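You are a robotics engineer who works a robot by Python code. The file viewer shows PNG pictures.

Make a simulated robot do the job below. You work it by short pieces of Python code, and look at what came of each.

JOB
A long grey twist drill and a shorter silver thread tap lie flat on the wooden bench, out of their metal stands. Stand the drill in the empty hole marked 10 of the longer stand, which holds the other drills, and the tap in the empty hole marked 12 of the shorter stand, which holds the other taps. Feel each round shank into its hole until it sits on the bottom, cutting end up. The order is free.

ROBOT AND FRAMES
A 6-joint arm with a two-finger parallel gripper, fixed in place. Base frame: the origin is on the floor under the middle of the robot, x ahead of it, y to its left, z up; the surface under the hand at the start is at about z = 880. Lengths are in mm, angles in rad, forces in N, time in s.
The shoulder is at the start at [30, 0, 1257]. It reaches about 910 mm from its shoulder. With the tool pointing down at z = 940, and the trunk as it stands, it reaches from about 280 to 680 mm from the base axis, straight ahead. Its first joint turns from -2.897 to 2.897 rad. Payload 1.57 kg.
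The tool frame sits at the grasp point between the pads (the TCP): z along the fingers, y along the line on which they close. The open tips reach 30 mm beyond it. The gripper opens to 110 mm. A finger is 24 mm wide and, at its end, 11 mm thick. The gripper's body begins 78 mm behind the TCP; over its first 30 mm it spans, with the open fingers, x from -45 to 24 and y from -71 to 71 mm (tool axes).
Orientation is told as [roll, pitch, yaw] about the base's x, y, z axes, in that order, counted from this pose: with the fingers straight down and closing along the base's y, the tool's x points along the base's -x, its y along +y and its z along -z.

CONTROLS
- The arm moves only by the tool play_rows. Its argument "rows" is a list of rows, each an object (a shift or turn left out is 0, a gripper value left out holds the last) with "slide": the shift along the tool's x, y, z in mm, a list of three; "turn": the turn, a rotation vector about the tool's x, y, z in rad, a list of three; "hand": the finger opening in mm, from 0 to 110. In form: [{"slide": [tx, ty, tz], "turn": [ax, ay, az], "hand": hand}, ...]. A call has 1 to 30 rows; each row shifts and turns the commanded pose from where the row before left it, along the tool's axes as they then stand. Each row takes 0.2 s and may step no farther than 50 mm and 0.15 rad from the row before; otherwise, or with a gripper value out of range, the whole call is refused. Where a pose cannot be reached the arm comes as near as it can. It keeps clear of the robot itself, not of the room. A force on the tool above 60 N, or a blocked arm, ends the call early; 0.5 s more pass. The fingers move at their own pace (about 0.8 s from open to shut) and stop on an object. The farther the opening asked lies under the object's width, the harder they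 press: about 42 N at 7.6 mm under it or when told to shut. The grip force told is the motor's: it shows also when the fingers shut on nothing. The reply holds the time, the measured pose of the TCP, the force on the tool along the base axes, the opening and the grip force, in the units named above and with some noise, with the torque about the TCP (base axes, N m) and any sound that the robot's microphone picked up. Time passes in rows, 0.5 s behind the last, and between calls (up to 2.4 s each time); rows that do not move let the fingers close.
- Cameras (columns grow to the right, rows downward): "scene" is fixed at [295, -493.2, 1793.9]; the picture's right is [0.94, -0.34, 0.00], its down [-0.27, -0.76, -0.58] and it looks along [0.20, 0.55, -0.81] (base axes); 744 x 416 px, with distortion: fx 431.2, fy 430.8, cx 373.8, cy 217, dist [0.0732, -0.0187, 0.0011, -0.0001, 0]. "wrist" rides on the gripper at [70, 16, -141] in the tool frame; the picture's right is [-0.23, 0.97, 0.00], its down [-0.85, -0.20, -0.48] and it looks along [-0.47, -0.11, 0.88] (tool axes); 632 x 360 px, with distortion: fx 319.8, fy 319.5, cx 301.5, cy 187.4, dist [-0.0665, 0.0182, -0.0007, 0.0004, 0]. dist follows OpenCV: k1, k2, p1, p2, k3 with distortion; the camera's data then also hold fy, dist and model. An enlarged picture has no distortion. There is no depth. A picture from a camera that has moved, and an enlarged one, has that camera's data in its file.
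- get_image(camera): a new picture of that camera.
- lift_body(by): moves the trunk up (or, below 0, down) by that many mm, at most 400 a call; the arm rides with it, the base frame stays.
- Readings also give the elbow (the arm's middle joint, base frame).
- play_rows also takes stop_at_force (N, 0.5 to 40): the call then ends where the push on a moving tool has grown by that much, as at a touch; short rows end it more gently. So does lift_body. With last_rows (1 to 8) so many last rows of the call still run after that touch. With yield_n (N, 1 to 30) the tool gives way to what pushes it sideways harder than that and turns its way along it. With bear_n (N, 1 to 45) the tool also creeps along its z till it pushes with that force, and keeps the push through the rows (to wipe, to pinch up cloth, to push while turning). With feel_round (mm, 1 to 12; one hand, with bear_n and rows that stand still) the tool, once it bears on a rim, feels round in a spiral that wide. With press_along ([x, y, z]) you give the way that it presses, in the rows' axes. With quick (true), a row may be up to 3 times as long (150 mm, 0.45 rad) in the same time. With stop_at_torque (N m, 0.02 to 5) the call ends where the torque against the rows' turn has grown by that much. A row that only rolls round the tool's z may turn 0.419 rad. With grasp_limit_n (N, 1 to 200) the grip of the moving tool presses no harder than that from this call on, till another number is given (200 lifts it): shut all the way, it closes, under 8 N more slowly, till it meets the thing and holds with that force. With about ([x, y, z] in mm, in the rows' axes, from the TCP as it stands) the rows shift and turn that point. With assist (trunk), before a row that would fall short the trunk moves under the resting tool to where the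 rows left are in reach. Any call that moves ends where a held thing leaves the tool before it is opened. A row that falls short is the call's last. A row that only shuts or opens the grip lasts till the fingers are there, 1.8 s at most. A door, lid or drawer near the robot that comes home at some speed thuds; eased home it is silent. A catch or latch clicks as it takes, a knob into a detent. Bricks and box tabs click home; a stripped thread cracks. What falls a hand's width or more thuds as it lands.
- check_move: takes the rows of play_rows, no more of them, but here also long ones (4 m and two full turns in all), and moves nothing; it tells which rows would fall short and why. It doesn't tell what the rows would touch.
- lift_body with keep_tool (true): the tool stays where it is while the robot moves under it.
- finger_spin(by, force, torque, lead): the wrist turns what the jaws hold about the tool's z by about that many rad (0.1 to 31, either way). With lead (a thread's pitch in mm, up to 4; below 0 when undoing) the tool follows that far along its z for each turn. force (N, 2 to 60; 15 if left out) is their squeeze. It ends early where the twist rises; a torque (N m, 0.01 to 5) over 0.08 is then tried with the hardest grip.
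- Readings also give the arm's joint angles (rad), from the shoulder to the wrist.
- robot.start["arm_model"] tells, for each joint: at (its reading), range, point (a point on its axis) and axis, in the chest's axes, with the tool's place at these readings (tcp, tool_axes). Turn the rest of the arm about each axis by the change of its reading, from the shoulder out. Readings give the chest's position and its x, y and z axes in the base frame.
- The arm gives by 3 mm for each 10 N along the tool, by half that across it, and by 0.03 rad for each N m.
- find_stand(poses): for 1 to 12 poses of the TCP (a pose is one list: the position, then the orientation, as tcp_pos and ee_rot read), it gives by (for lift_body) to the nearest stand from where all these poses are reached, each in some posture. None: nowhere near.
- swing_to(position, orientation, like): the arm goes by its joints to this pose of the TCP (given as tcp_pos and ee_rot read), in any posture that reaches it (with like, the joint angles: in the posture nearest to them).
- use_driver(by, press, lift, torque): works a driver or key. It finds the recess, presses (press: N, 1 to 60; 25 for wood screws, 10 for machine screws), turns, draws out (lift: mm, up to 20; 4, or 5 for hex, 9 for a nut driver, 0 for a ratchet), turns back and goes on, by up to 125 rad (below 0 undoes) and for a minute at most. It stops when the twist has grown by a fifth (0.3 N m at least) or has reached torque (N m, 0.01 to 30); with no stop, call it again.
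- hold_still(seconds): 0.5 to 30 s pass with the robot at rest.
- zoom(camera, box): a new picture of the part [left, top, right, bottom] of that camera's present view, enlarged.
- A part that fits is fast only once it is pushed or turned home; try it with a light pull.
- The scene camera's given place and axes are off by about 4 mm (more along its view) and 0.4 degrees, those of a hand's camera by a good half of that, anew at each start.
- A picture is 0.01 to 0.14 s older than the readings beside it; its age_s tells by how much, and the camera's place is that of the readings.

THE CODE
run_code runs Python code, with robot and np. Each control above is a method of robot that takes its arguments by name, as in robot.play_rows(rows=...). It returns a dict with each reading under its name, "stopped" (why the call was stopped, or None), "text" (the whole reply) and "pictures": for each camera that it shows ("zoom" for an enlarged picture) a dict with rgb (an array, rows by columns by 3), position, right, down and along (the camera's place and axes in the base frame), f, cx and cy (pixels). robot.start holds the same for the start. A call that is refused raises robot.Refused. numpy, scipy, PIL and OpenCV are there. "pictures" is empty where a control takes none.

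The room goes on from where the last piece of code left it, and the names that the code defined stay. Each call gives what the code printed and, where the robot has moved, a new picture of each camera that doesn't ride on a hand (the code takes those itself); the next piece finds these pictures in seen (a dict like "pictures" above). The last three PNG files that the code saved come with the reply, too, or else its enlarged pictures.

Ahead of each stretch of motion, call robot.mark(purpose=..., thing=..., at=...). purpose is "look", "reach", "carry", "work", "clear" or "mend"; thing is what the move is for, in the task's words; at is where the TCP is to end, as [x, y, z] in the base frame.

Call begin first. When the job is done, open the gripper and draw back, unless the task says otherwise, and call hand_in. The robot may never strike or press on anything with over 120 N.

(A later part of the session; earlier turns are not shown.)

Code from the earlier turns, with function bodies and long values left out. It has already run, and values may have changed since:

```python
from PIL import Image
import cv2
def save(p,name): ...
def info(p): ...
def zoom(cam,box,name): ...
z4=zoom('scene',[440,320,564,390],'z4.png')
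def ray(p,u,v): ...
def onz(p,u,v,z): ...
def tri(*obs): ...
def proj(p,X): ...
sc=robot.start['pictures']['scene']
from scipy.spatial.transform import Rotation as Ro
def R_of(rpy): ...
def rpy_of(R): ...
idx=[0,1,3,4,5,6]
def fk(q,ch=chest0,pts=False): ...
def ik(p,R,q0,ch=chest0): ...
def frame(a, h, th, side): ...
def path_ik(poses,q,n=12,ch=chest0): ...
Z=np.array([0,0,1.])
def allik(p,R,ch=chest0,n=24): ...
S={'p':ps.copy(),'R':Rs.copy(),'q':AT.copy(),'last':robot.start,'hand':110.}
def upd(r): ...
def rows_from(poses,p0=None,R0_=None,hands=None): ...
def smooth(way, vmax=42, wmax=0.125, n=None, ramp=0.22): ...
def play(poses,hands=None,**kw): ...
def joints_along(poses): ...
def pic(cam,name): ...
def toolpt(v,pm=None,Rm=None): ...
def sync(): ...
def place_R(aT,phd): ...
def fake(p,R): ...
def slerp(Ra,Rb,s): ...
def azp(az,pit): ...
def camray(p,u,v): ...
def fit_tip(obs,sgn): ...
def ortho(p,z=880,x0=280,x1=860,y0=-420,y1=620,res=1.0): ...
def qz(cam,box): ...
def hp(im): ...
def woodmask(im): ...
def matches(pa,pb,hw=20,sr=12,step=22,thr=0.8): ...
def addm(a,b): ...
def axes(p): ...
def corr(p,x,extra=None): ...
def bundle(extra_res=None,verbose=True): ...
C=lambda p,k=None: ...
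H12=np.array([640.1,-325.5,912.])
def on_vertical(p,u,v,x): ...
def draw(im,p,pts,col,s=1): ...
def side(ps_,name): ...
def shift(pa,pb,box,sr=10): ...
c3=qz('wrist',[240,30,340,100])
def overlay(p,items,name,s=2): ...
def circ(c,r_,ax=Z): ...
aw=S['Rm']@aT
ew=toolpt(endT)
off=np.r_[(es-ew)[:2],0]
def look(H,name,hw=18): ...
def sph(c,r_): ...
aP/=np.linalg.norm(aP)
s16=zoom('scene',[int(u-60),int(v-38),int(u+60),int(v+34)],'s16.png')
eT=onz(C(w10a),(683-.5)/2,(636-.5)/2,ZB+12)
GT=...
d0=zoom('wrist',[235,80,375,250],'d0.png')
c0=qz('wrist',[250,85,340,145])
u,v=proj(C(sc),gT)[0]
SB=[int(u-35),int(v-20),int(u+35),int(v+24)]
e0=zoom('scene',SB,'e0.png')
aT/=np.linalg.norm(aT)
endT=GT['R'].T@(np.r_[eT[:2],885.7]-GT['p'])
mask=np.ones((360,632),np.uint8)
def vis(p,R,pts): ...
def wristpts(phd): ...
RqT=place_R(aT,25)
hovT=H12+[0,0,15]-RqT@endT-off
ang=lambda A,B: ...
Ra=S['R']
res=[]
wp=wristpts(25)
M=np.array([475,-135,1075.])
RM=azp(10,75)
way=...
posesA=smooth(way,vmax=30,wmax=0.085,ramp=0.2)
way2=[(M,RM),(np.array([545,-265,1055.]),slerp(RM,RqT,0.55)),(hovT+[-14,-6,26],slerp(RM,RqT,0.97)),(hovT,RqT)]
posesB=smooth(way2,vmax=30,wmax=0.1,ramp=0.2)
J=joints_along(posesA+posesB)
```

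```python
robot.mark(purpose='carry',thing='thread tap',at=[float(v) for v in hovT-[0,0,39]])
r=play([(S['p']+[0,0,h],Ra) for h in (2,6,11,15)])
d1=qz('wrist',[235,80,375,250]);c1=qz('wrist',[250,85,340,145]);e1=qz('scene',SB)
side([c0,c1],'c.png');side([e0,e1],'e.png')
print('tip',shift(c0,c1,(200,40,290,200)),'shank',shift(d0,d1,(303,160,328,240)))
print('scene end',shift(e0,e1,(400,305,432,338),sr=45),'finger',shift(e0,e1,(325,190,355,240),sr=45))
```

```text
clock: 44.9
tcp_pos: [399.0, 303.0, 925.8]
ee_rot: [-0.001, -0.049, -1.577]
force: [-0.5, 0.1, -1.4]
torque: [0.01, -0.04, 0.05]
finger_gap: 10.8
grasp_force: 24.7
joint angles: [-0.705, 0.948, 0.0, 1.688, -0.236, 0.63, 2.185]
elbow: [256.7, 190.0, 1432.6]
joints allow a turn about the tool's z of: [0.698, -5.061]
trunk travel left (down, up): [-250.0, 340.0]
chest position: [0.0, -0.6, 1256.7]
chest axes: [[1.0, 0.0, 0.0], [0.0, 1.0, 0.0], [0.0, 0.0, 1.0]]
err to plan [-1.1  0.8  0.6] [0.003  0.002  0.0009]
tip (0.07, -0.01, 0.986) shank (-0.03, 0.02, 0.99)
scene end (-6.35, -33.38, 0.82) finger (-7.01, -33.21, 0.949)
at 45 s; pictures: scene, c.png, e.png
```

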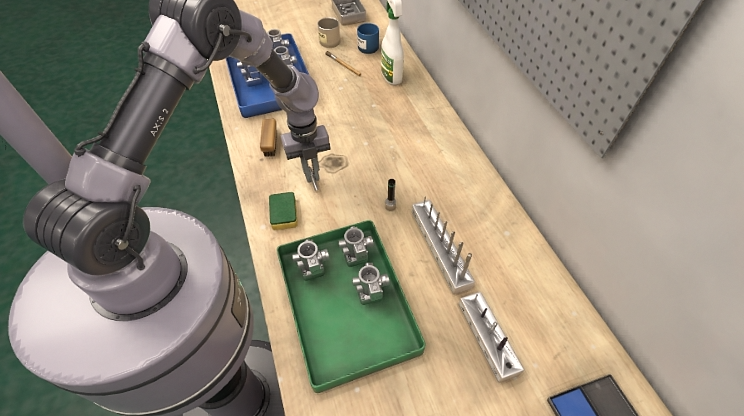

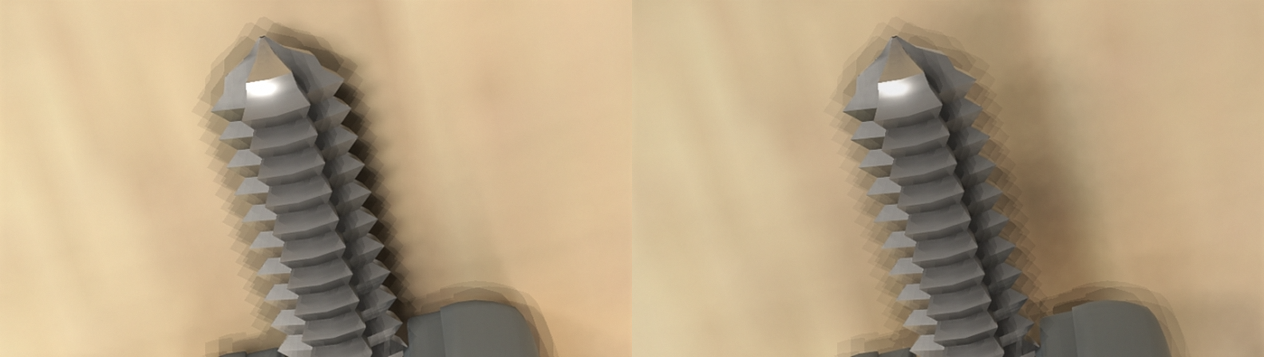

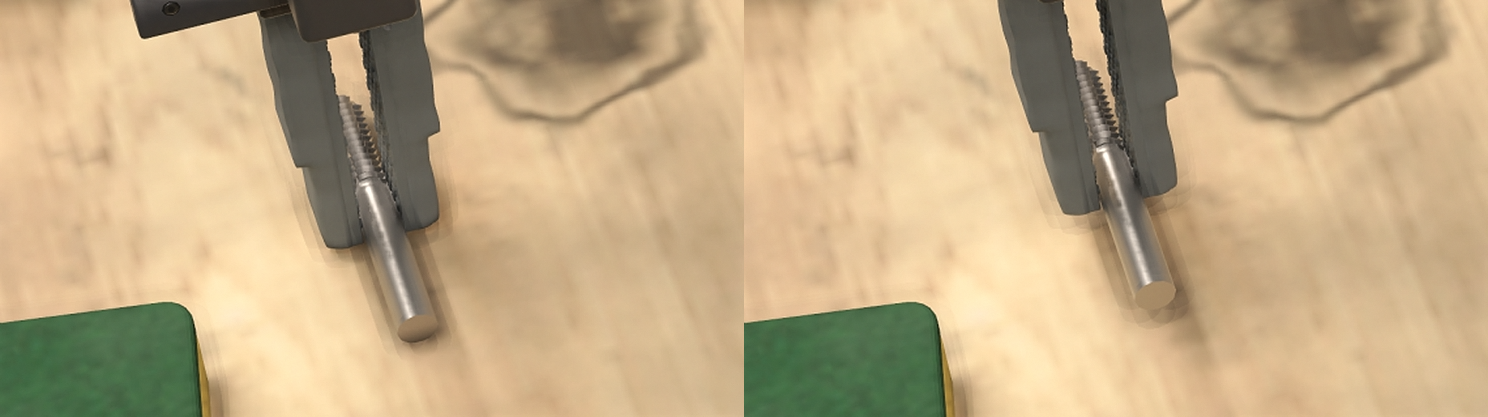

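```python
sync()
way=[(S['p'],S['R']),(S['p']+[2,-5,35],Ra),(np.array([415,205,1040.]),slerp(Ra,RM,0.25)),(np.array([445,30,1075.]),slerp(Ra,RM,0.65)),(M,RM)]
posesA=smooth(way,vmax=30,wmax=0.085,ramp=0.2)
r=play(posesA)
w11=pic('wrist','w11.png');c2=qz('wrist',[250,85,340,145]);print('tip',shift(c1,c2,(200,40,290,200)))
wc=hovT-243*RqT[:,2]
overlay(w11,[(circ(np.r_[wc[:2],880],55),(255,0,0)),(circ(H12,6),(0,255,0))],'w11o.png')
```

```text
clock: 49.9
tcp_pos: [475.9, -137.5, 1073.4]
ee_rot: [0.002, 0.257, -2.966]
force: [0.5, 0.1, -1.1]
torque: [-0.05, -0.02, 0.02]
finger_gap: 10.8
grasp_force: 25.0
joint angles: [0.365, 0.49, 0.0, 2.012, 0.183, 0.503, 2.203]
elbow: [211.2, -66.6, 1542.9]
joints allow a turn about the tool's z of: [0.698, -5.236]
trunk travel left (down, up): [-250.0, 340.0]
chest position: [0.1, -0.8, 1256.7]
chest axes: [[1.0, 0.0, -0.0001], [0.0, 1.0, 0.0002], [0.0001, -0.0002, 1.0]]
err to plan [ 0.9 -2.5 -1.6] [-0.0027  0.0044  0.0005]
tip (-0.28, -0.06, 0.654)
at 50 s; pictures: scene, w11.png, w11o.png
```

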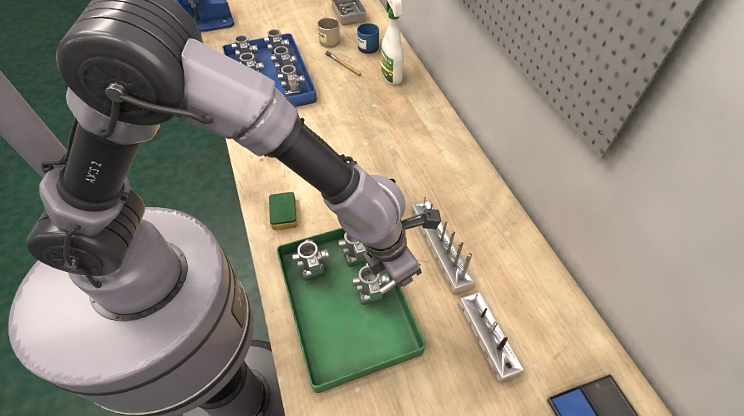

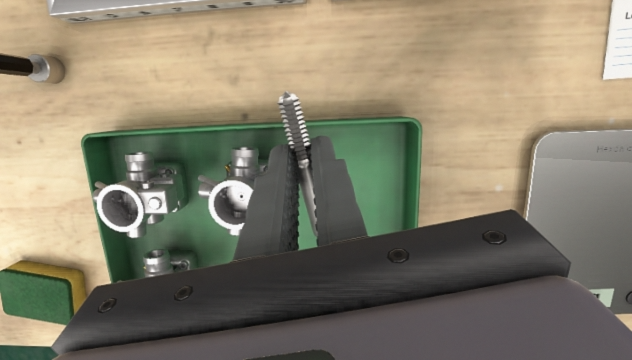

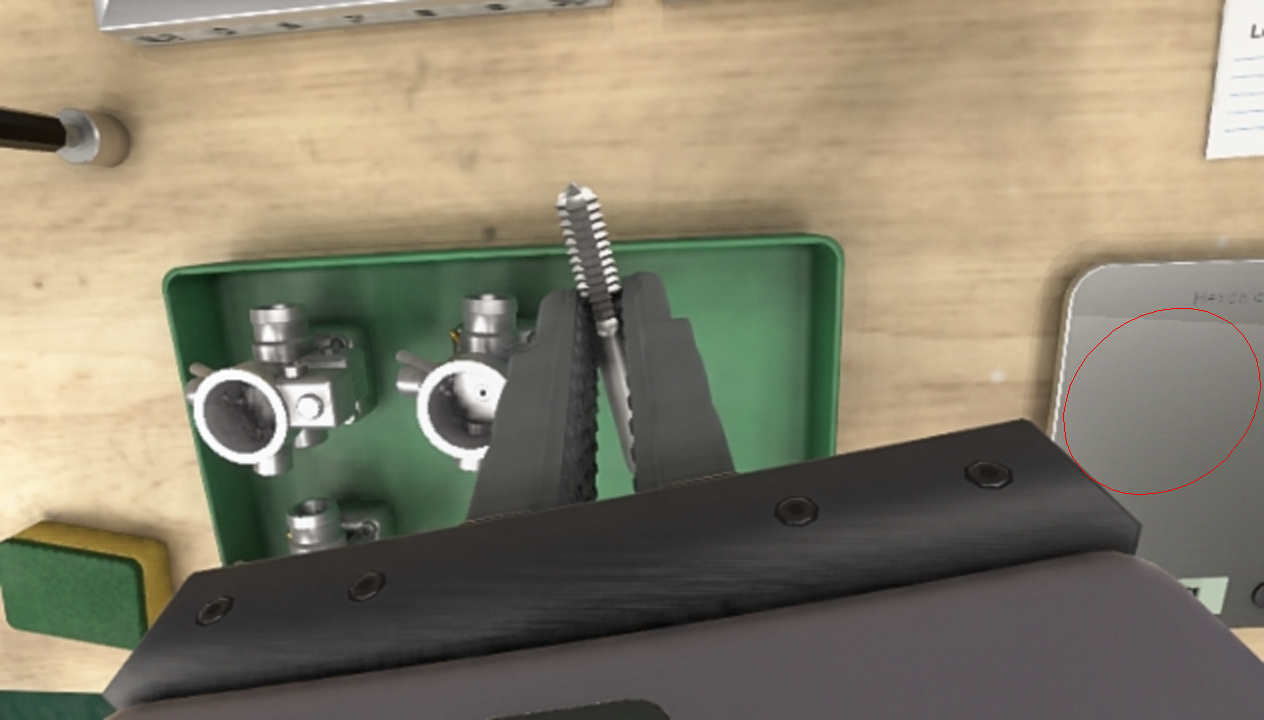

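```python
w11a=zoom('wrist',[490,115,632,235],'w11a.png')
for z in (880,900,915):
    print(z,[onz(C(w11),u,v,z).round()[:2] for u,v in((532,155),(526,210),(555,131),(631,129))])
print('tray rim',[onz(C(w11),u,v,917).round()[:2] for u,v in((422,130),(418,225),(405,117))])
RqT=place_R(aT,-4.5);hovT=H12+[0,0,15]-RqT@endT-off
sync()
way2=[(S['p'],S['R']),(np.array([540,-255,1055.]),slerp(S['R'],RqT,0.5)),(hovT+[-16,-3,28],slerp(S['R'],RqT,0.95)),(hovT,RqT)]
posesB=smooth(way2,vmax=30,wmax=0.09,ramp=0.22)
ext=posesB+[(hovT-[0,0,40],RqT)]
J=joints_along(ext)
for k,(p,R) in enumerate(ext):
    q=np.zeros(7);q[idx]=J[k][:6];PJ=fk(q,S['ch'],True)[2]
    print(k,p.round(),'end',(p+R@endT).round(),'tips',(p+30*R[:,2]).round(),'wrist',(p-243*R[:,2]).round(),'elbow',PJ[2].round(),J[k].round(2))
print(robot.check_move(rows=rows_from(ext))['text'])
```

```text
w11a.png {'f': 901.2, 'cx': -362.9, 'cy': 214.7} (357, 632, 3)
880 [array([ 452., -375.]), array([ 389., -376.]), array([ 477., -397.]), array([ 476., -478.])]
900 [array([ 455., -362.]), array([ 396., -363.]), array([ 479., -382.]), array([ 478., -459.])]
915 [array([ 458., -352.]), array([ 401., -353.]), array([ 481., -371.]), array([ 480., -445.])]
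tray rim [array([ 486., -242.]), array([ 390., -242.]), array([ 499., -226.])]
0 [ 477. -140. 1073.] end [ 436. -147. 1034.] tips [ 485. -139. 1044.] wrist [ 414. -150. 1308.] elbow [ 212.  -71. 1542.] [0.37 0.49 2.02 0.21 0.49 2.18 0.  ]
1 [ 480. -147. 1073.] end [ 440. -154. 1032.] tips [ 489. -145. 1045.] wrist [ 409. -157. 1306.] elbow [ 211.  -75. 1541.] [0.39 0.5  2.02 0.29 0.46 2.11 0.  ]
2 [ 485. -158. 1073.] end [ 447. -164. 1030.] tips [ 496. -156. 1045.] wrist [ 403. -168. 1301.] elbow [ 210.  -82. 1540.] [0.42 0.5  2.03 0.44 0.41 1.97 0.  ]
3 [ 493. -173. 1072.] end [ 458. -179. 1026.] tips [ 505. -172. 1044.] wrist [ 393. -183. 1293.] elbow [ 210.  -91. 1537.] [0.46 0.52 2.04 0.71 0.36 1.7  0.  ]
4 [ 502. -190. 1069.] end [ 471. -196. 1021.] tips [ 516. -189. 1043.] wrist [ 383. -199. 1281.] elbow [ 211. -103. 1532.] [0.51 0.54 2.05 1.1  0.34 1.3  0.  ]
5 [ 511. -207. 1067.] end [ 484. -212. 1016.] tips [ 527. -206. 1042.] wrist [ 374. -215. 1267.] elbow [ 214. -116. 1525.] [0.56 0.57 2.05 1.45 0.38 0.91 0.  ]
6 [ 519. -223. 1064.] end [ 497. -227. 1010.] tips [ 538. -222. 1040.] wrist [ 366. -229. 1251.] elbow [ 218. -129. 1516.] [0.6  0.61 2.05 1.7  0.47 0.6  0.  ]
7 [ 528. -237. 1060.] end [ 511. -241. 1005.] tips [ 549. -237. 1038.] wrist [ 359. -242. 1234.] elbow [ 223. -143. 1505.] [0.63 0.66 2.04 1.85 0.57 0.38 0.  ]
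8 [ 537. -251. 1056.] end [ 525. -254. 1000.] tips [ 560. -251. 1037.] wrist [ 353. -254. 1214.] elbow [ 229. -157. 1492.] [0.67 0.72 2.02 1.93 0.69 0.23 0.  ]
9 [ 546. -264. 1052.] end [ 538. -267.  995.] tips [ 570. -264. 1035.] wrist [ 348. -265. 1194.] elbow [ 235. -171. 1476.] [0.69 0.77 2.   1.98 0.81 0.11 0.  ]
10 [ 554. -279. 1048.] end [ 551. -281.  990.] tips [ 580. -279. 1032.] wrist [ 345. -277. 1172.] elbow [ 241. -185. 1459.] [0.72 0.84 1.97 1.99 0.93 0.01 0.  ]
11 [ 562. -293. 1042.] end [ 564. -295.  985.] tips [ 589. -293. 1029.] wrist [ 343. -288. 1147.] elbow [ 246. -200. 1438.] [ 0.74  0.91  1.92  1.99  1.06 -0.06  0.  ]
12 [ 570. -306. 1036.] end [ 578. -308.  978.] tips [ 598. -307. 1025.] wrist [ 343. -298. 1121.] elbow [ 252. -212. 1415.] [ 0.76  0.99  1.86  1.99  1.18 -0.13  0.  ]
13 [ 579. -316. 1027.] end [ 591. -318.  971.] tips [ 608. -317. 1019.] wrist [ 345. -306. 1093.] elbow [ 259. -223. 1389.] [ 0.77  1.07  1.8   1.98  1.3  -0.19  0.  ]
14 [ 589. -323. 1017.] end [ 606. -325.  962.] tips [ 618. -324. 1012.] wrist [ 350. -309. 1062.] elbow [ 267. -229. 1360.] [ 0.77  1.16  1.72  1.98  1.41 -0.24  0.  ]
15 [ 598. -325. 1007.] end [ 620. -326.  953.] tips [ 628. -327. 1004.] wrist [ 357. -308. 1034.] elbow [ 276. -231. 1333.] [ 0.75  1.24  1.65  1.98  1.51 -0.29  0.  ]
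16 [ 607. -323.  992.] end [ 631. -325.  939.] tips [ 637. -326.  990.] wrist [ 366. -305. 1010.] elbow [ 283. -230. 1309.] [ 0.74  1.31  1.58  2.    1.55 -0.3   0.  ]
17 [ 612. -322.  983.] end [ 636. -324.  930.] tips [ 642. -324.  981.] wrist [ 370. -303.  997.] elbow [ 286. -229. 1295.] [ 0.73  1.35  1.54  2.    1.57 -0.31  0.  ]
18 [ 614. -322.  979.] end [ 638. -323.  927.] tips [ 644. -324.  978.] wrist [ 372. -303.  992.] elbow [ 288. -228. 1290.] [ 0.72  1.37  1.53  2.01  1.58 -0.32  0.  ]
19 [ 614. -322.  939.] end [ 638. -323.  887.] tips [ 644. -324.  938.] wrist [ 372. -303.  952.] elbow [ 289. -229. 1251.] [ 0.72  1.48  1.42  2.01  1.58 -0.32  0.  ]
every row is in reach
at 50 s; pictures: scene, w11a.png
```

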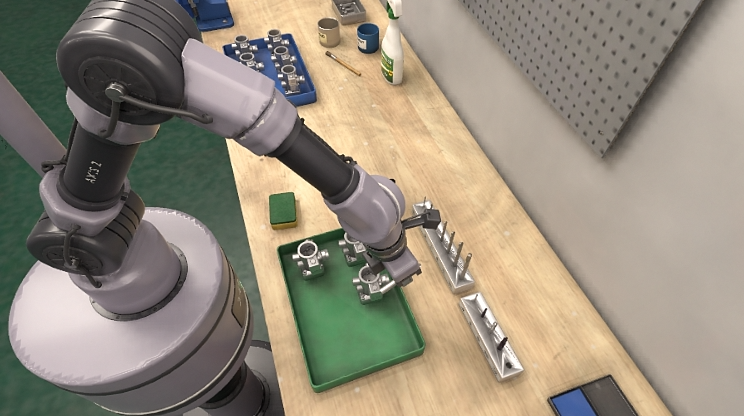

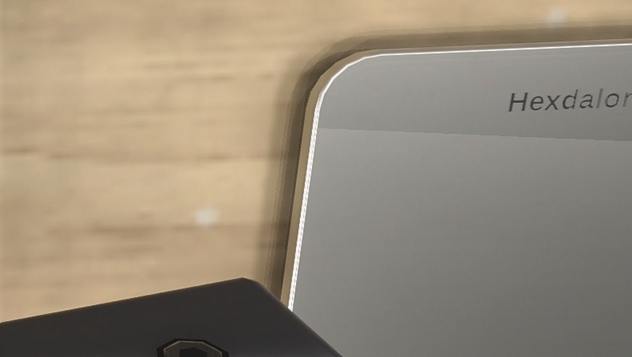

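```python
RqT=place_R(aT,-2);hovT=H12+[0,0,15]-RqT@endT-off
way2=[(S['p'],S['R']),(np.array([540,-260,1055.]),azp(12,42)),(hovT+[-16,-4,28],azp(0,7)),(hovT,RqT)]
posesB=smooth(way2,vmax=30,wmax=0.09,ramp=0.22)
J=joints_along(posesB);print(np.abs(np.diff(J[:,:6],axis=0)).max(0).round(2),J[:,6].max(),len(posesB),(hovT-243*RqT[:,2]).round())
assert np.abs(np.diff(J[:,:6],axis=0)).max()<0.33 and J[:,6].max()<0.5
r=play(posesB)
w12=pic('wrist','w12.png');c3=qz('wrist',[250,85,340,145]);side([c2,c3],'c.png')
RB=6
u,v=proj(C(sc),H12+[0,0,45])[0];s17=qz('scene',[int(u-40),int(v-24),int(u+40),int(v+22)])
aw=S['Rm']@aT;ew=toolpt(endT)+off;print(ew,aw)
overlay(s17,[(circ(H12,6.3),(255,0,0)),(circ(ew,6,aw),(0,255,0)),(circ(ew+92*aw,0.3,aw),(0,255,255))],'s17.png')
```

```text
[0.06 0.08 0.06 0.28 0.11 0.34] 5.09833285929341e-12 19 [ 371. -314.  992.]
Traceback (most recent call last):
  File "code45", line 5, in <module>
    assert np.abs(np.diff(J[:,:6],axis=0)).max()<0.33 and J[:,6].max()<0.5
           ^^^^^^^^^^^^^^^^^^^^^^^^^^^^^^^^^^^^^^^^^^^^^^^^^^^^^^^^^^^^^^^
AssertionError
at 50 s; pictures: none, as the robot has not moved
```

```python
r=play(posesB)
w12=pic('wrist','w12.png');c3=qz('wrist',[250,85,340,145]);side([c2,c3],'c.png')
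RB=6
u,v=proj(C(sc),H12+[0,0,45])[0];s17=qz('scene',[int(u-40),int(v-24),int(u+40),int(v+22)])
aw=S['Rm']@aT;ew=toolpt(endT)+off;print(ew,aw)
overlay(s17,[(circ(H12,6.3),(255,0,0)),(circ(ew,6,aw),(0,255,0)),(circ(ew+92*aw,0.3,aw),(0,255,255))],'s17.png')
```

```text
clock: 53.9
tcp_pos: [613.4, -321.6, 982.3]
ee_rot: [0.069, 1.522, -3.111]
force: [-0.4, 0.2, -0.2]
torque: [0.01, 0.03, 0.03]
finger_gap: 10.8
grasp_force: 24.4
joint angles: [0.74, 1.368, 0.0, 1.504, 1.946, 1.573, -0.29]
elbow: [283.9, -235.9, 1290.0]
joints allow a turn about the tool's z of: [3.142, -2.618]
trunk travel left (down, up): [-250.0, 340.0]
chest position: [0.1, -0.7, 1256.7]
chest axes: [[1.0, 0.0, -0.0001], [0.0, 1.0, 0.0001], [0.0001, -0.0001, 1.0]]
err to plan [-0.5  1.   2.9] [-0.0035 -0.0032 -0.0034]
[ 639.75955957 -324.73823597  929.93683659] [-0.00318958  0.0034877   0.99998883]
at 54 s; pictures: scene, w12.png, c.png, s17.png
```

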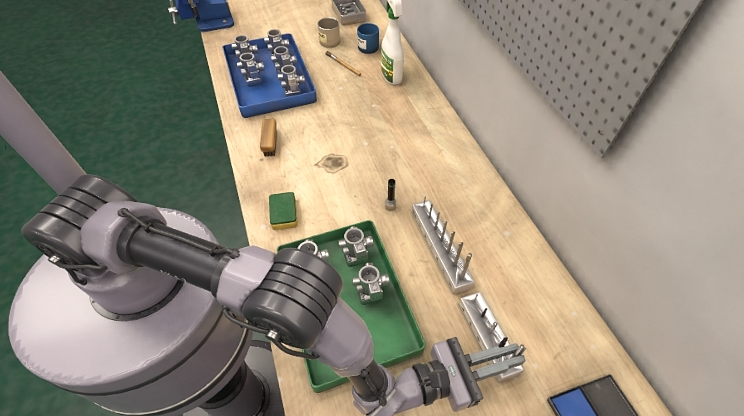

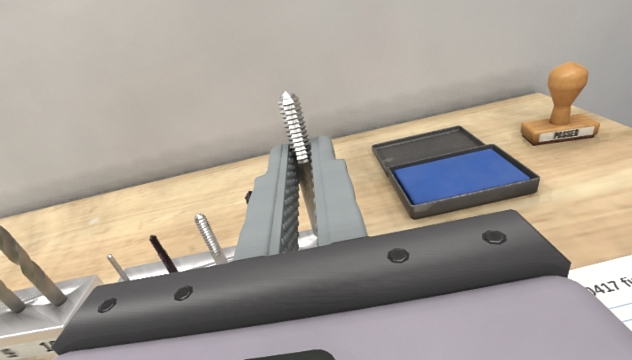

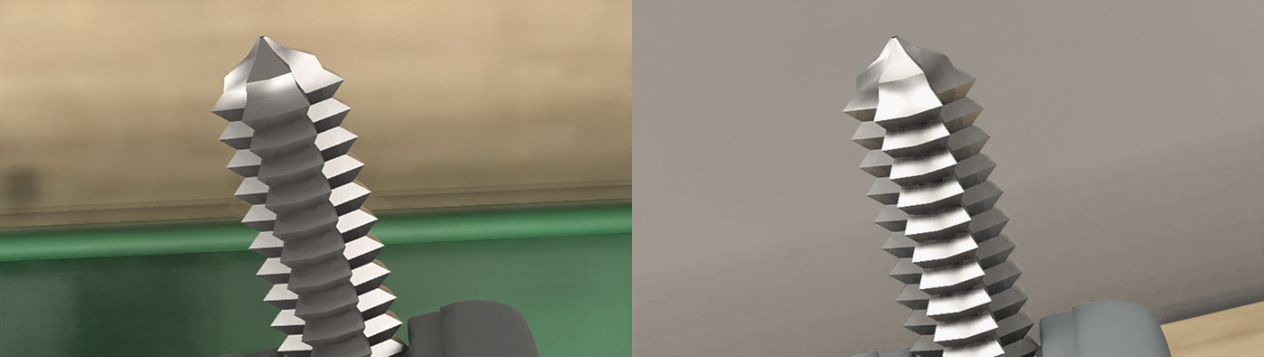

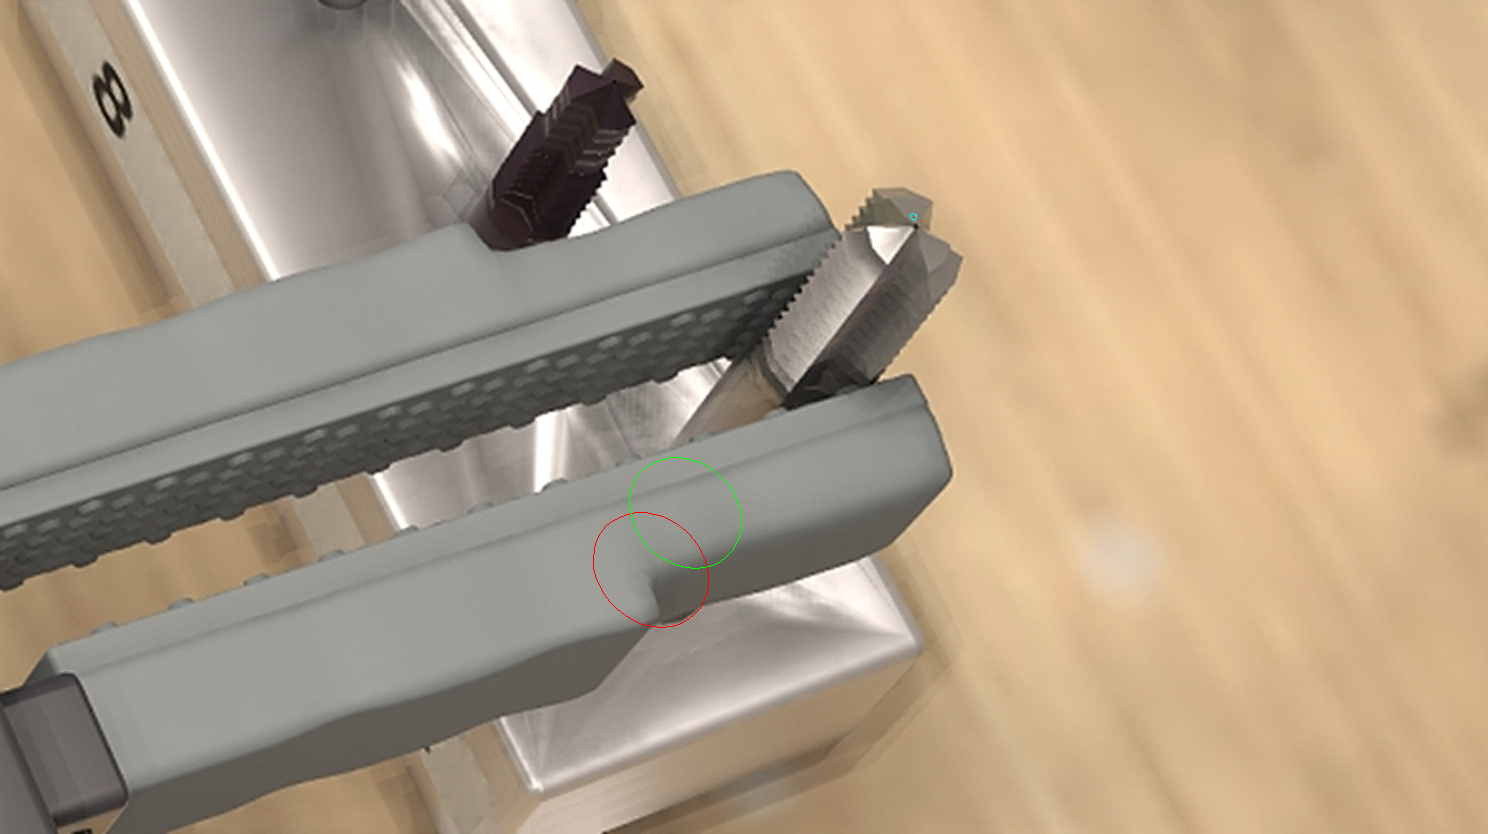

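```python
tipm=ew+92*aw
ts=onz(C(s17),(916-.5)/2,(227-.5)/2,tipm[2]);print('seen-model',(ts-tipm).round(2))
off=off+np.r_[(ts-tipm)[:2],0]
hs12=onz(C(z4),412.5,269.5,912.);print(hs12,off)
sync()
tgt=hs12+[0,0,3.5]-off-RqT@endT
r=play(smooth([(S['p'],S['R']),(tgt,RqT)],n=4))
s18=qz('scene',[int(u-40),int(v-24),int(u+40),int(v+22)])
aw=S['Rm']@aT;ew=toolpt(endT)+off;print(ew,aw)
overlay(s18,[(circ(hs12,6.3),(255,0,0)),(circ(ew,6,aw),(0,255,0)),(circ(ew+92*aw,0.3,aw),(0,255,255))],'s18.png')
```

```text
seen-model [-0.29 -1.04  0.  ]
[ 640.31861294 -325.39644947  912.        ] [ 1.41793848 -3.06167173  0.        ]
clock: 55.2
tcp_pos: [616.7, -320.7, 968.5]
ee_rot: [0.044, 1.521, -3.135]
force: [-0.3, 0.8, -0.8]
torque: [0.02, 0.05, -0.02]
finger_gap: 10.8
grasp_force: 25.0
joint angles: [0.735, 1.412, 0.0, 1.461, 1.953, 1.571, -0.29]
elbow: [288.2, -232.1, 1274.2]
joints allow a turn about the tool's z of: [3.142, -2.618]
trunk travel left (down, up): [-250.0, 340.0]
chest position: [0.0, -0.6, 1256.7]
chest axes: [[1.0, 0.0, 0.0], [0.0, 1.0, 0.0], [0.0, 0.0, 1.0]]
err to plan [2.3 0.8 0.6] [-0.0023 -0.0022 -0.0024]
[ 642.71508046 -324.79565687  916.1103481 ] [-0.00216973  0.00227203  0.99999507]
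at 55 s; pictures: scene, s18.png
```

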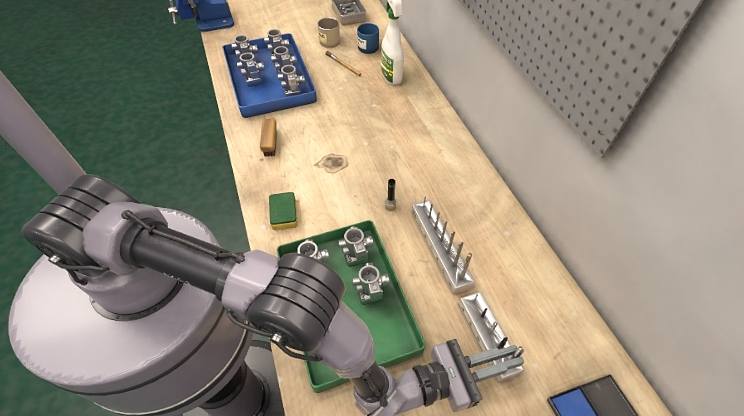

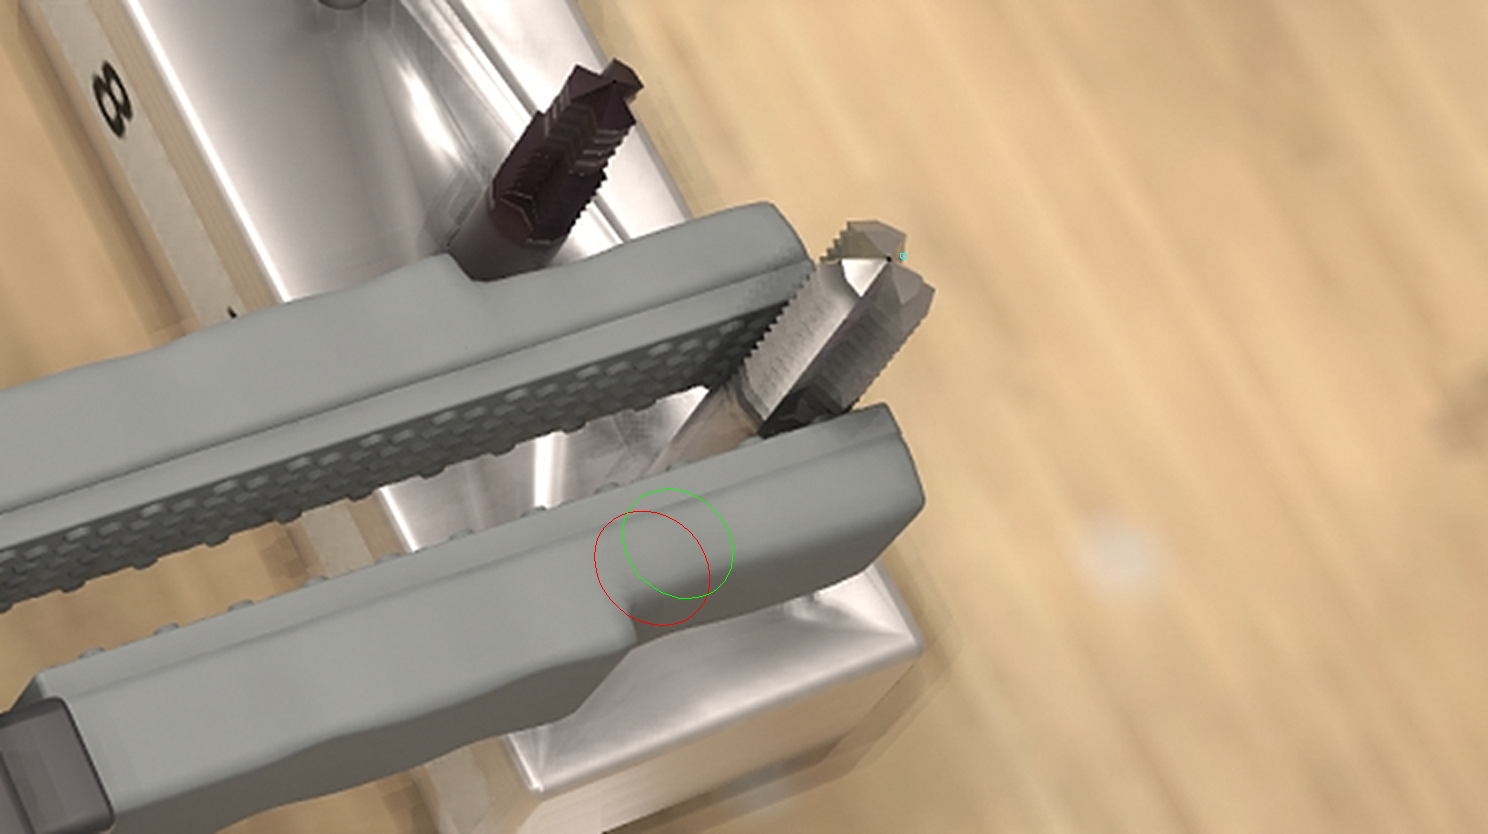

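```python
robot.mark(purpose='work',thing='thread tap',at=[float(v) for v in S['pm']-[1,0.7,28]])
pa=S['Rm'].T@(-Z)
r=robot.play_rows(rows=[{'slide':[0,0,0]}]*5,bear_n=8,feel_round=3.5,press_along=[float(v) for v in pa]);upd(r);sync();print(r['text'])
s19=qz('scene',[int(u-40),int(v-24),int(u+40),int(v+22)])
aw=S['Rm']@aT;ew=toolpt(endT)+off;print(ew,aw)
overlay(s19,[(circ(hs12,6.3),(255,0,0)),(circ(ew,6,aw),(0,255,0)),(circ(ew+92*aw,0.3,aw),(0,255,255))],'s19.png')
c4=qz('wrist',[250,85,340,145]);side([c3,c4],'c.png');print(shift(c3,c4,(200,30,350,200),sr=30))
w13=pic('wrist','w13.png')
```

```text
clock: 62.1
tcp_pos: [613.1, -322.1, 938.1]
ee_rot: [0.02, 1.549, 3.129]
force: [-2.0, 0.9, 0.5]
mean force: [-0.04, 0.27, 3.53]
torque: [0.05, 0.11, 0.0]
finger_gap: 10.8
grasp_force: 25.3
joint angles: [0.744, 1.515, 0.0, 1.361, 1.93, 1.609, -0.304]
elbow: [284.2, -232.9, 1241.7]
joints allow a turn about the tool's z of: [3.316, -2.618]
the tool went since the first touch: [-3.0, -0.9, -28.3]
trunk travel left (down, up): [-250.0, 340.0]
chest position: [-0.3, -0.5, 1256.6]
chest axes: [[1.0, 0.0, 0.0003], [0.0, 1.0, -0.0001], [-0.0003, 0.0001, 1.0]]
stopped in row 5: it sank and bears again, or is held from two sides; the commanded pose is now the measured one
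[ 640.57676985 -326.03371303  886.4188526 ] [-0.03017448  0.00141957  0.99954364]
(0.08, 0.0, 0.989)
at 62 s; pictures: scene, s19.png, c.png, w13.png
```

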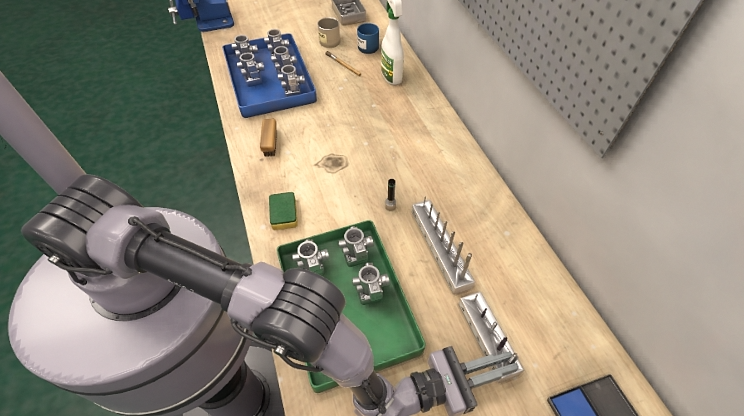

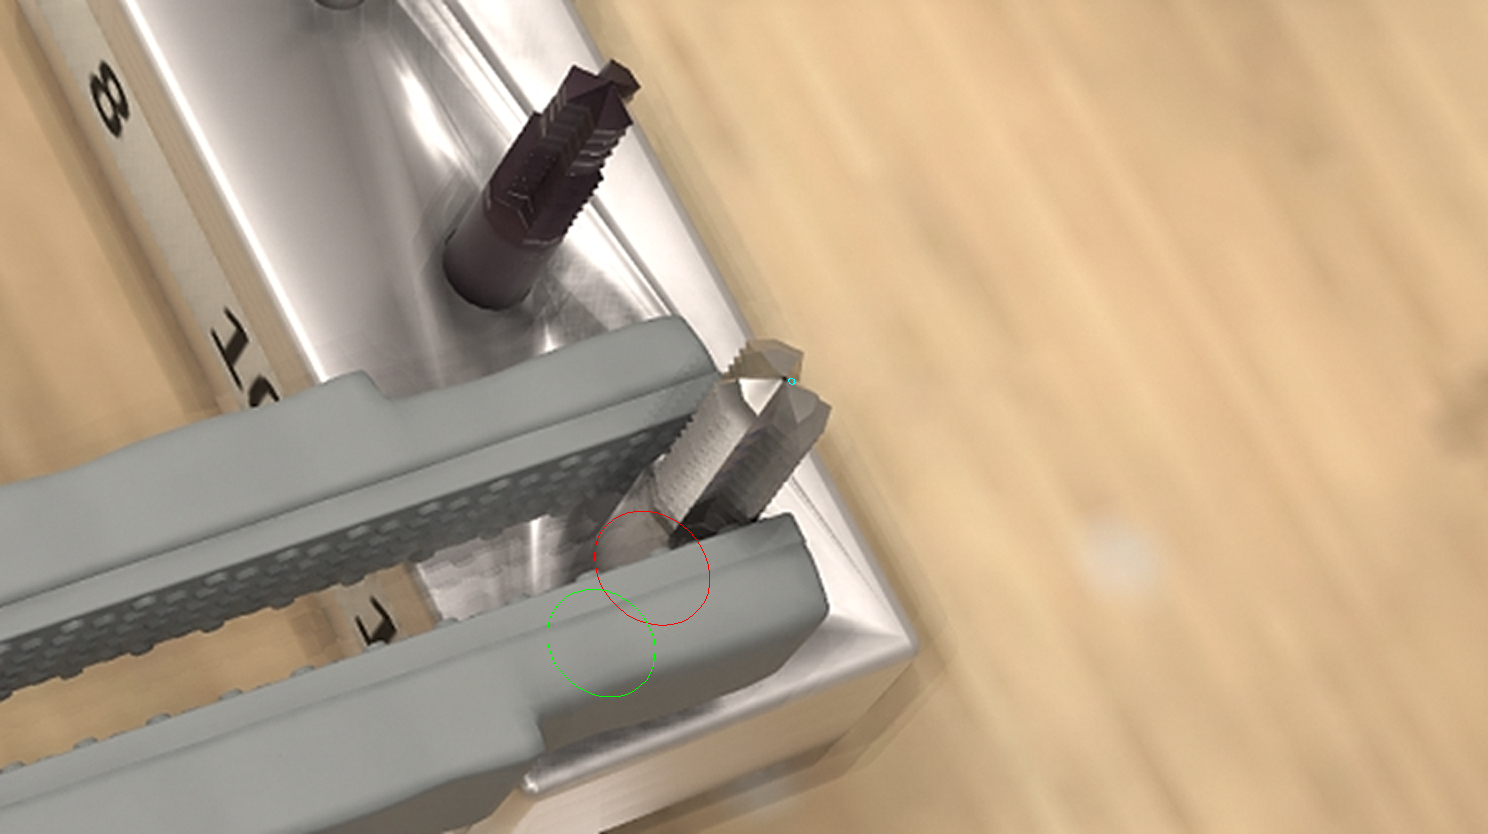

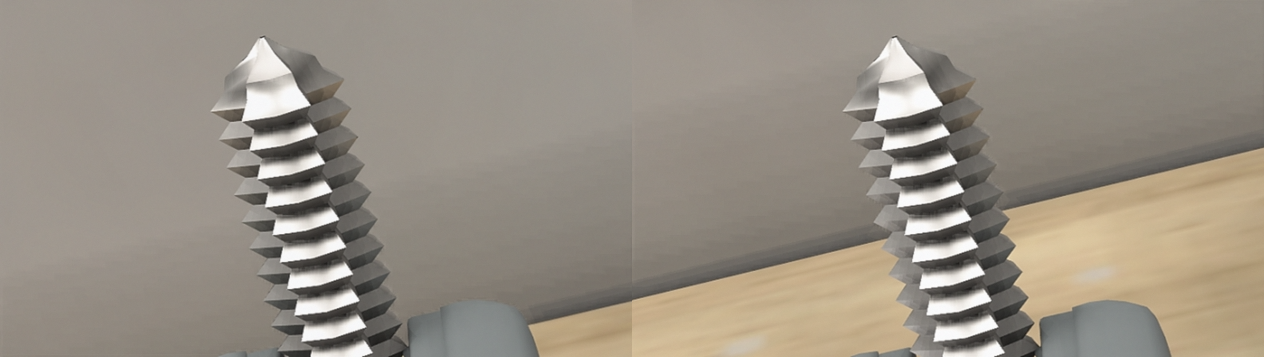

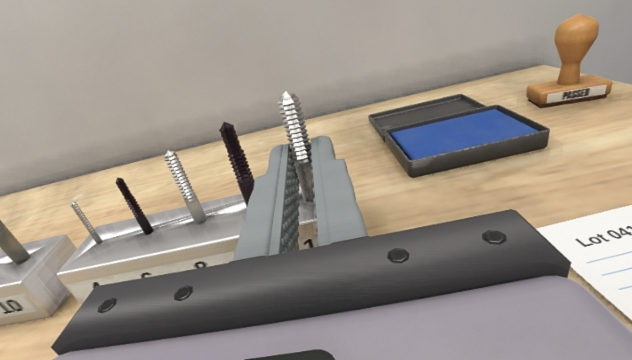

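```python
p0=S['p'].copy();Ra=S['R'].copy();back=-Ra[:,2]
pf=p0+75*back+[0,0,110]
robot.mark(purpose='clear',thing='thread tap',at=[float(v) for v in pf])
way=[(p0,Ra),(p0+24*back+[0,0,9],Ra),(pf,azp(-2,14))]
poses=[(p0,Ra)]+smooth(way,vmax=24,wmax=0.09,ramp=0.3)
for p,R in poses: print(p.round(),(p-243*R[:,2]).round())
print(joints_along(poses).round(2)[-1])
hands=[23]*4+list(np.linspace(23,60,len(poses)-4))
r=play(poses,hands=hands)
w14=pic('wrist','w14.png')
s20=qz('scene',[int(u-40),int(v-24),int(u+40),int(v+22)]);overlay(s20,[(circ(hs12,6.3),(255,0,0))],'s20.png')
s21=zoom('scene',[400,185,540,390],'s21.png')
```

```text
[ 613. -322.  938.] [ 370. -314.  943.]
[ 609. -322.  939.] [ 366. -314.  945.]
[ 597. -322.  943.] [ 354. -314.  949.]
[ 580. -321.  955.] [ 337. -313.  967.]
[ 565. -321.  972.] [ 323. -312.  996.]
[ 553. -320.  991.] [ 312. -312. 1026.]
[ 544. -320. 1012.] [ 306. -312. 1057.]
[ 540. -320. 1033.] [ 303. -311. 1086.]
[ 538. -320. 1046.] [ 302. -311. 1103.]
[ 538. -320. 1050.] [ 303. -311. 1109.]
[ 0.85  1.    1.92  1.87  1.4  -0.23  0.  ]
clock: 64.8
tcp_pos: [538.7, -319.7, 1048.7]
ee_rot: [0.003, 1.329, 3.105]
force: [0.2, 0.8, 0.8]
torque: [-0.02, 0.0, 0.03]
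finger_gap: 60.1
grasp_force: 0.0
joint angles: [0.848, 1.009, 0.0, 1.92, 1.881, 1.403, -0.234]
elbow: [233.2, -234.3, 1407.6]
joints allow a turn about the tool's z of: [3.142, -2.793]
trunk travel left (down, up): [-250.0, 340.0]
chest position: [0.1, -0.6, 1256.7]
chest axes: [[1.0, 0.0, -0.0001], [0.0, 1.0, 0.0], [0.0001, 0.0, 1.0]]
err to plan [ 0.5 -0.  -1. ] [-0.0008 -0.0025 -0.0046]
s21.png {'f': 885.5, 'cx': 176.4, 'cy': 65.6} (417, 744, 3)
at 65 s; pictures: scene, w14.png, s20.png, s21.png
```

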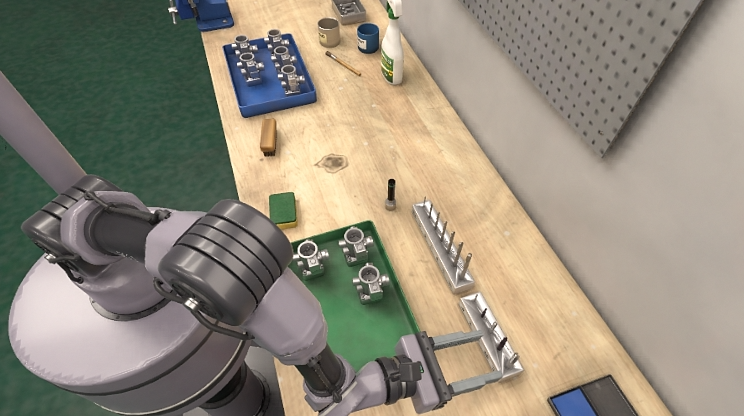

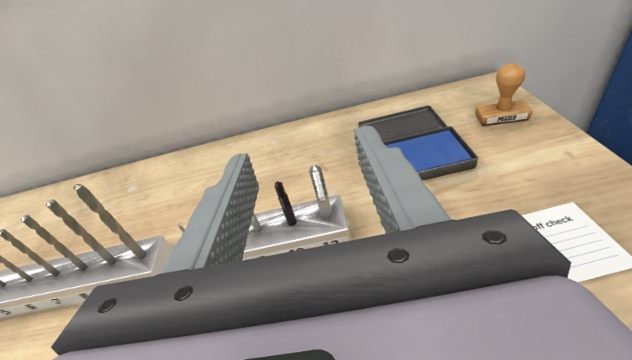

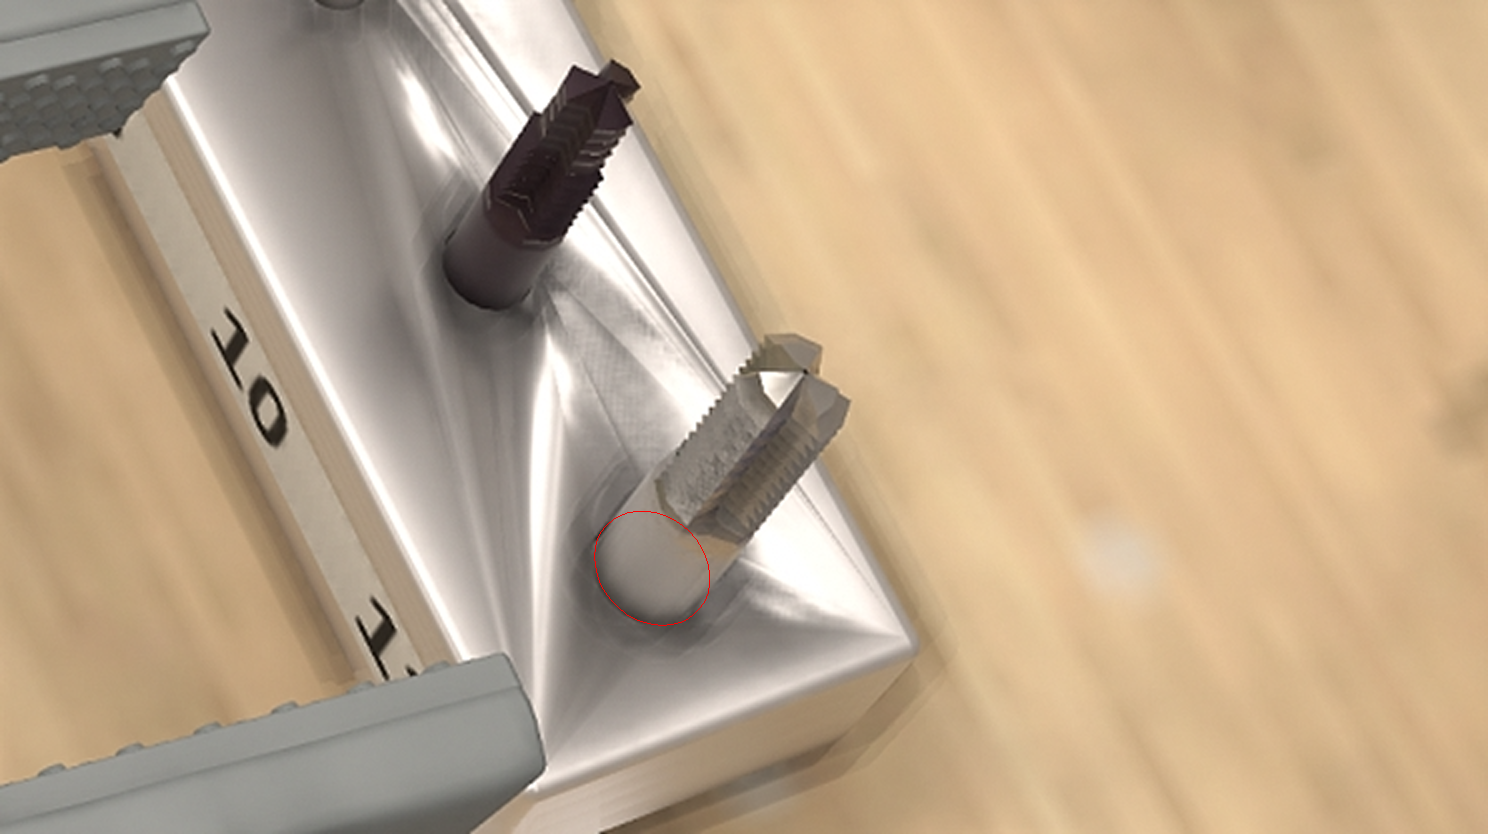

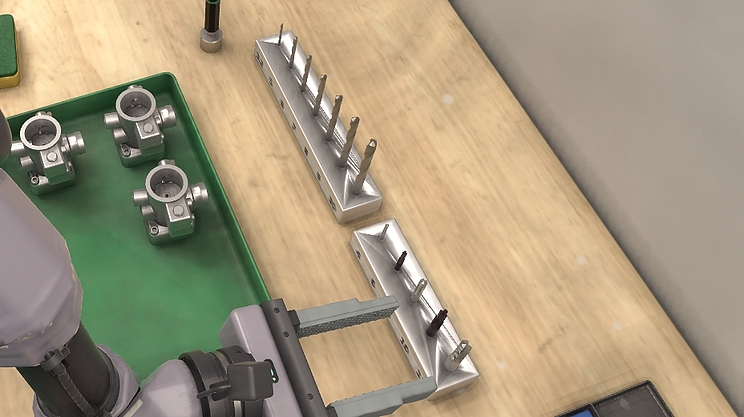

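```python
w14a=zoom('wrist',[255,150,365,235],'w14a.png')
print('tap12 tip',tri((C(s20),(805-.5)/2,(372-.5)/2),(C(w14),315,165)),'tap10 tip',tri((C(s20),(611-.5)/2,(82-.5)/2),(C(w14),278,181)))
print('drill10 tip',tri((C(s16),419,204),(C(w14),76,185)),'drill9 tip',tri((C(s16),368,138),(C(w14),49,201)))
now=robot.get_image(camera='scene')['pictures']['scene']
a=np.asarray(sc['rgb']).astype(float);b=np.asarray(now['rgb']).astype(float);b*=np.median(a[150:300,480:560])/np.median(b[150:300,480:560])
Image.fromarray(cv2.resize(np.clip(np.abs(a-b)*3,0,255).astype(np.uint8),None,fx=2,fy=2)).save('diff.png')
```

```text
w14a.png {'f': 1338.7, 'cx': 280.1, 'cy': 157.0} (357, 632, 3)
tap12 tip (array([ 640.4, -324.6,  977. ]), [0.7, 0.7]) tap10 tip (array([ 640.1, -288.5,  969.2]), [0.6, 0.6])
drill10 tip (array([ 638.6, -120.6, 1019.1]), [1.2, 1.2]) drill9 tip (array([ 638.2,  -85. , 1010.1]), [0.5, 0.5])
at 65 s; pictures: w14a.png, diff.png
```

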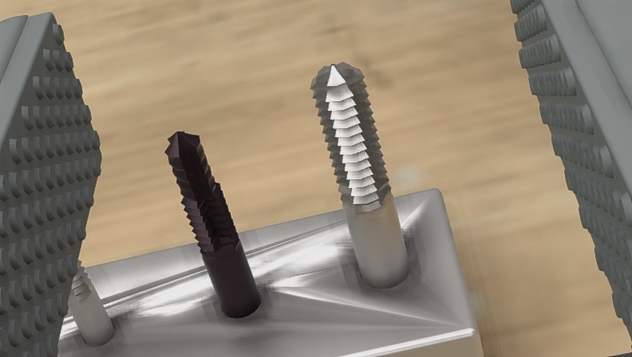

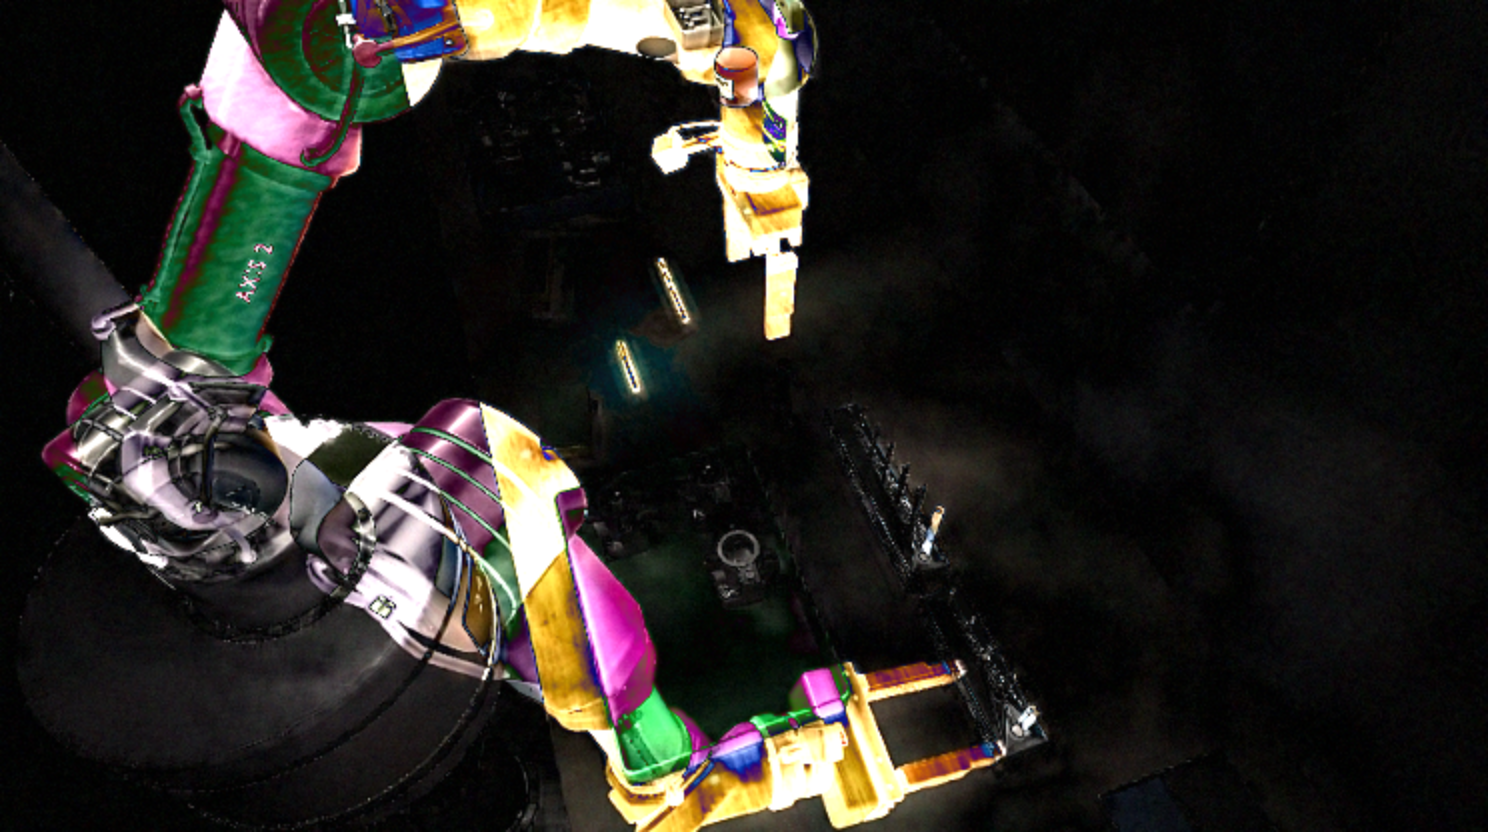

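Request:
hand_in()

```text
Handed in.
```

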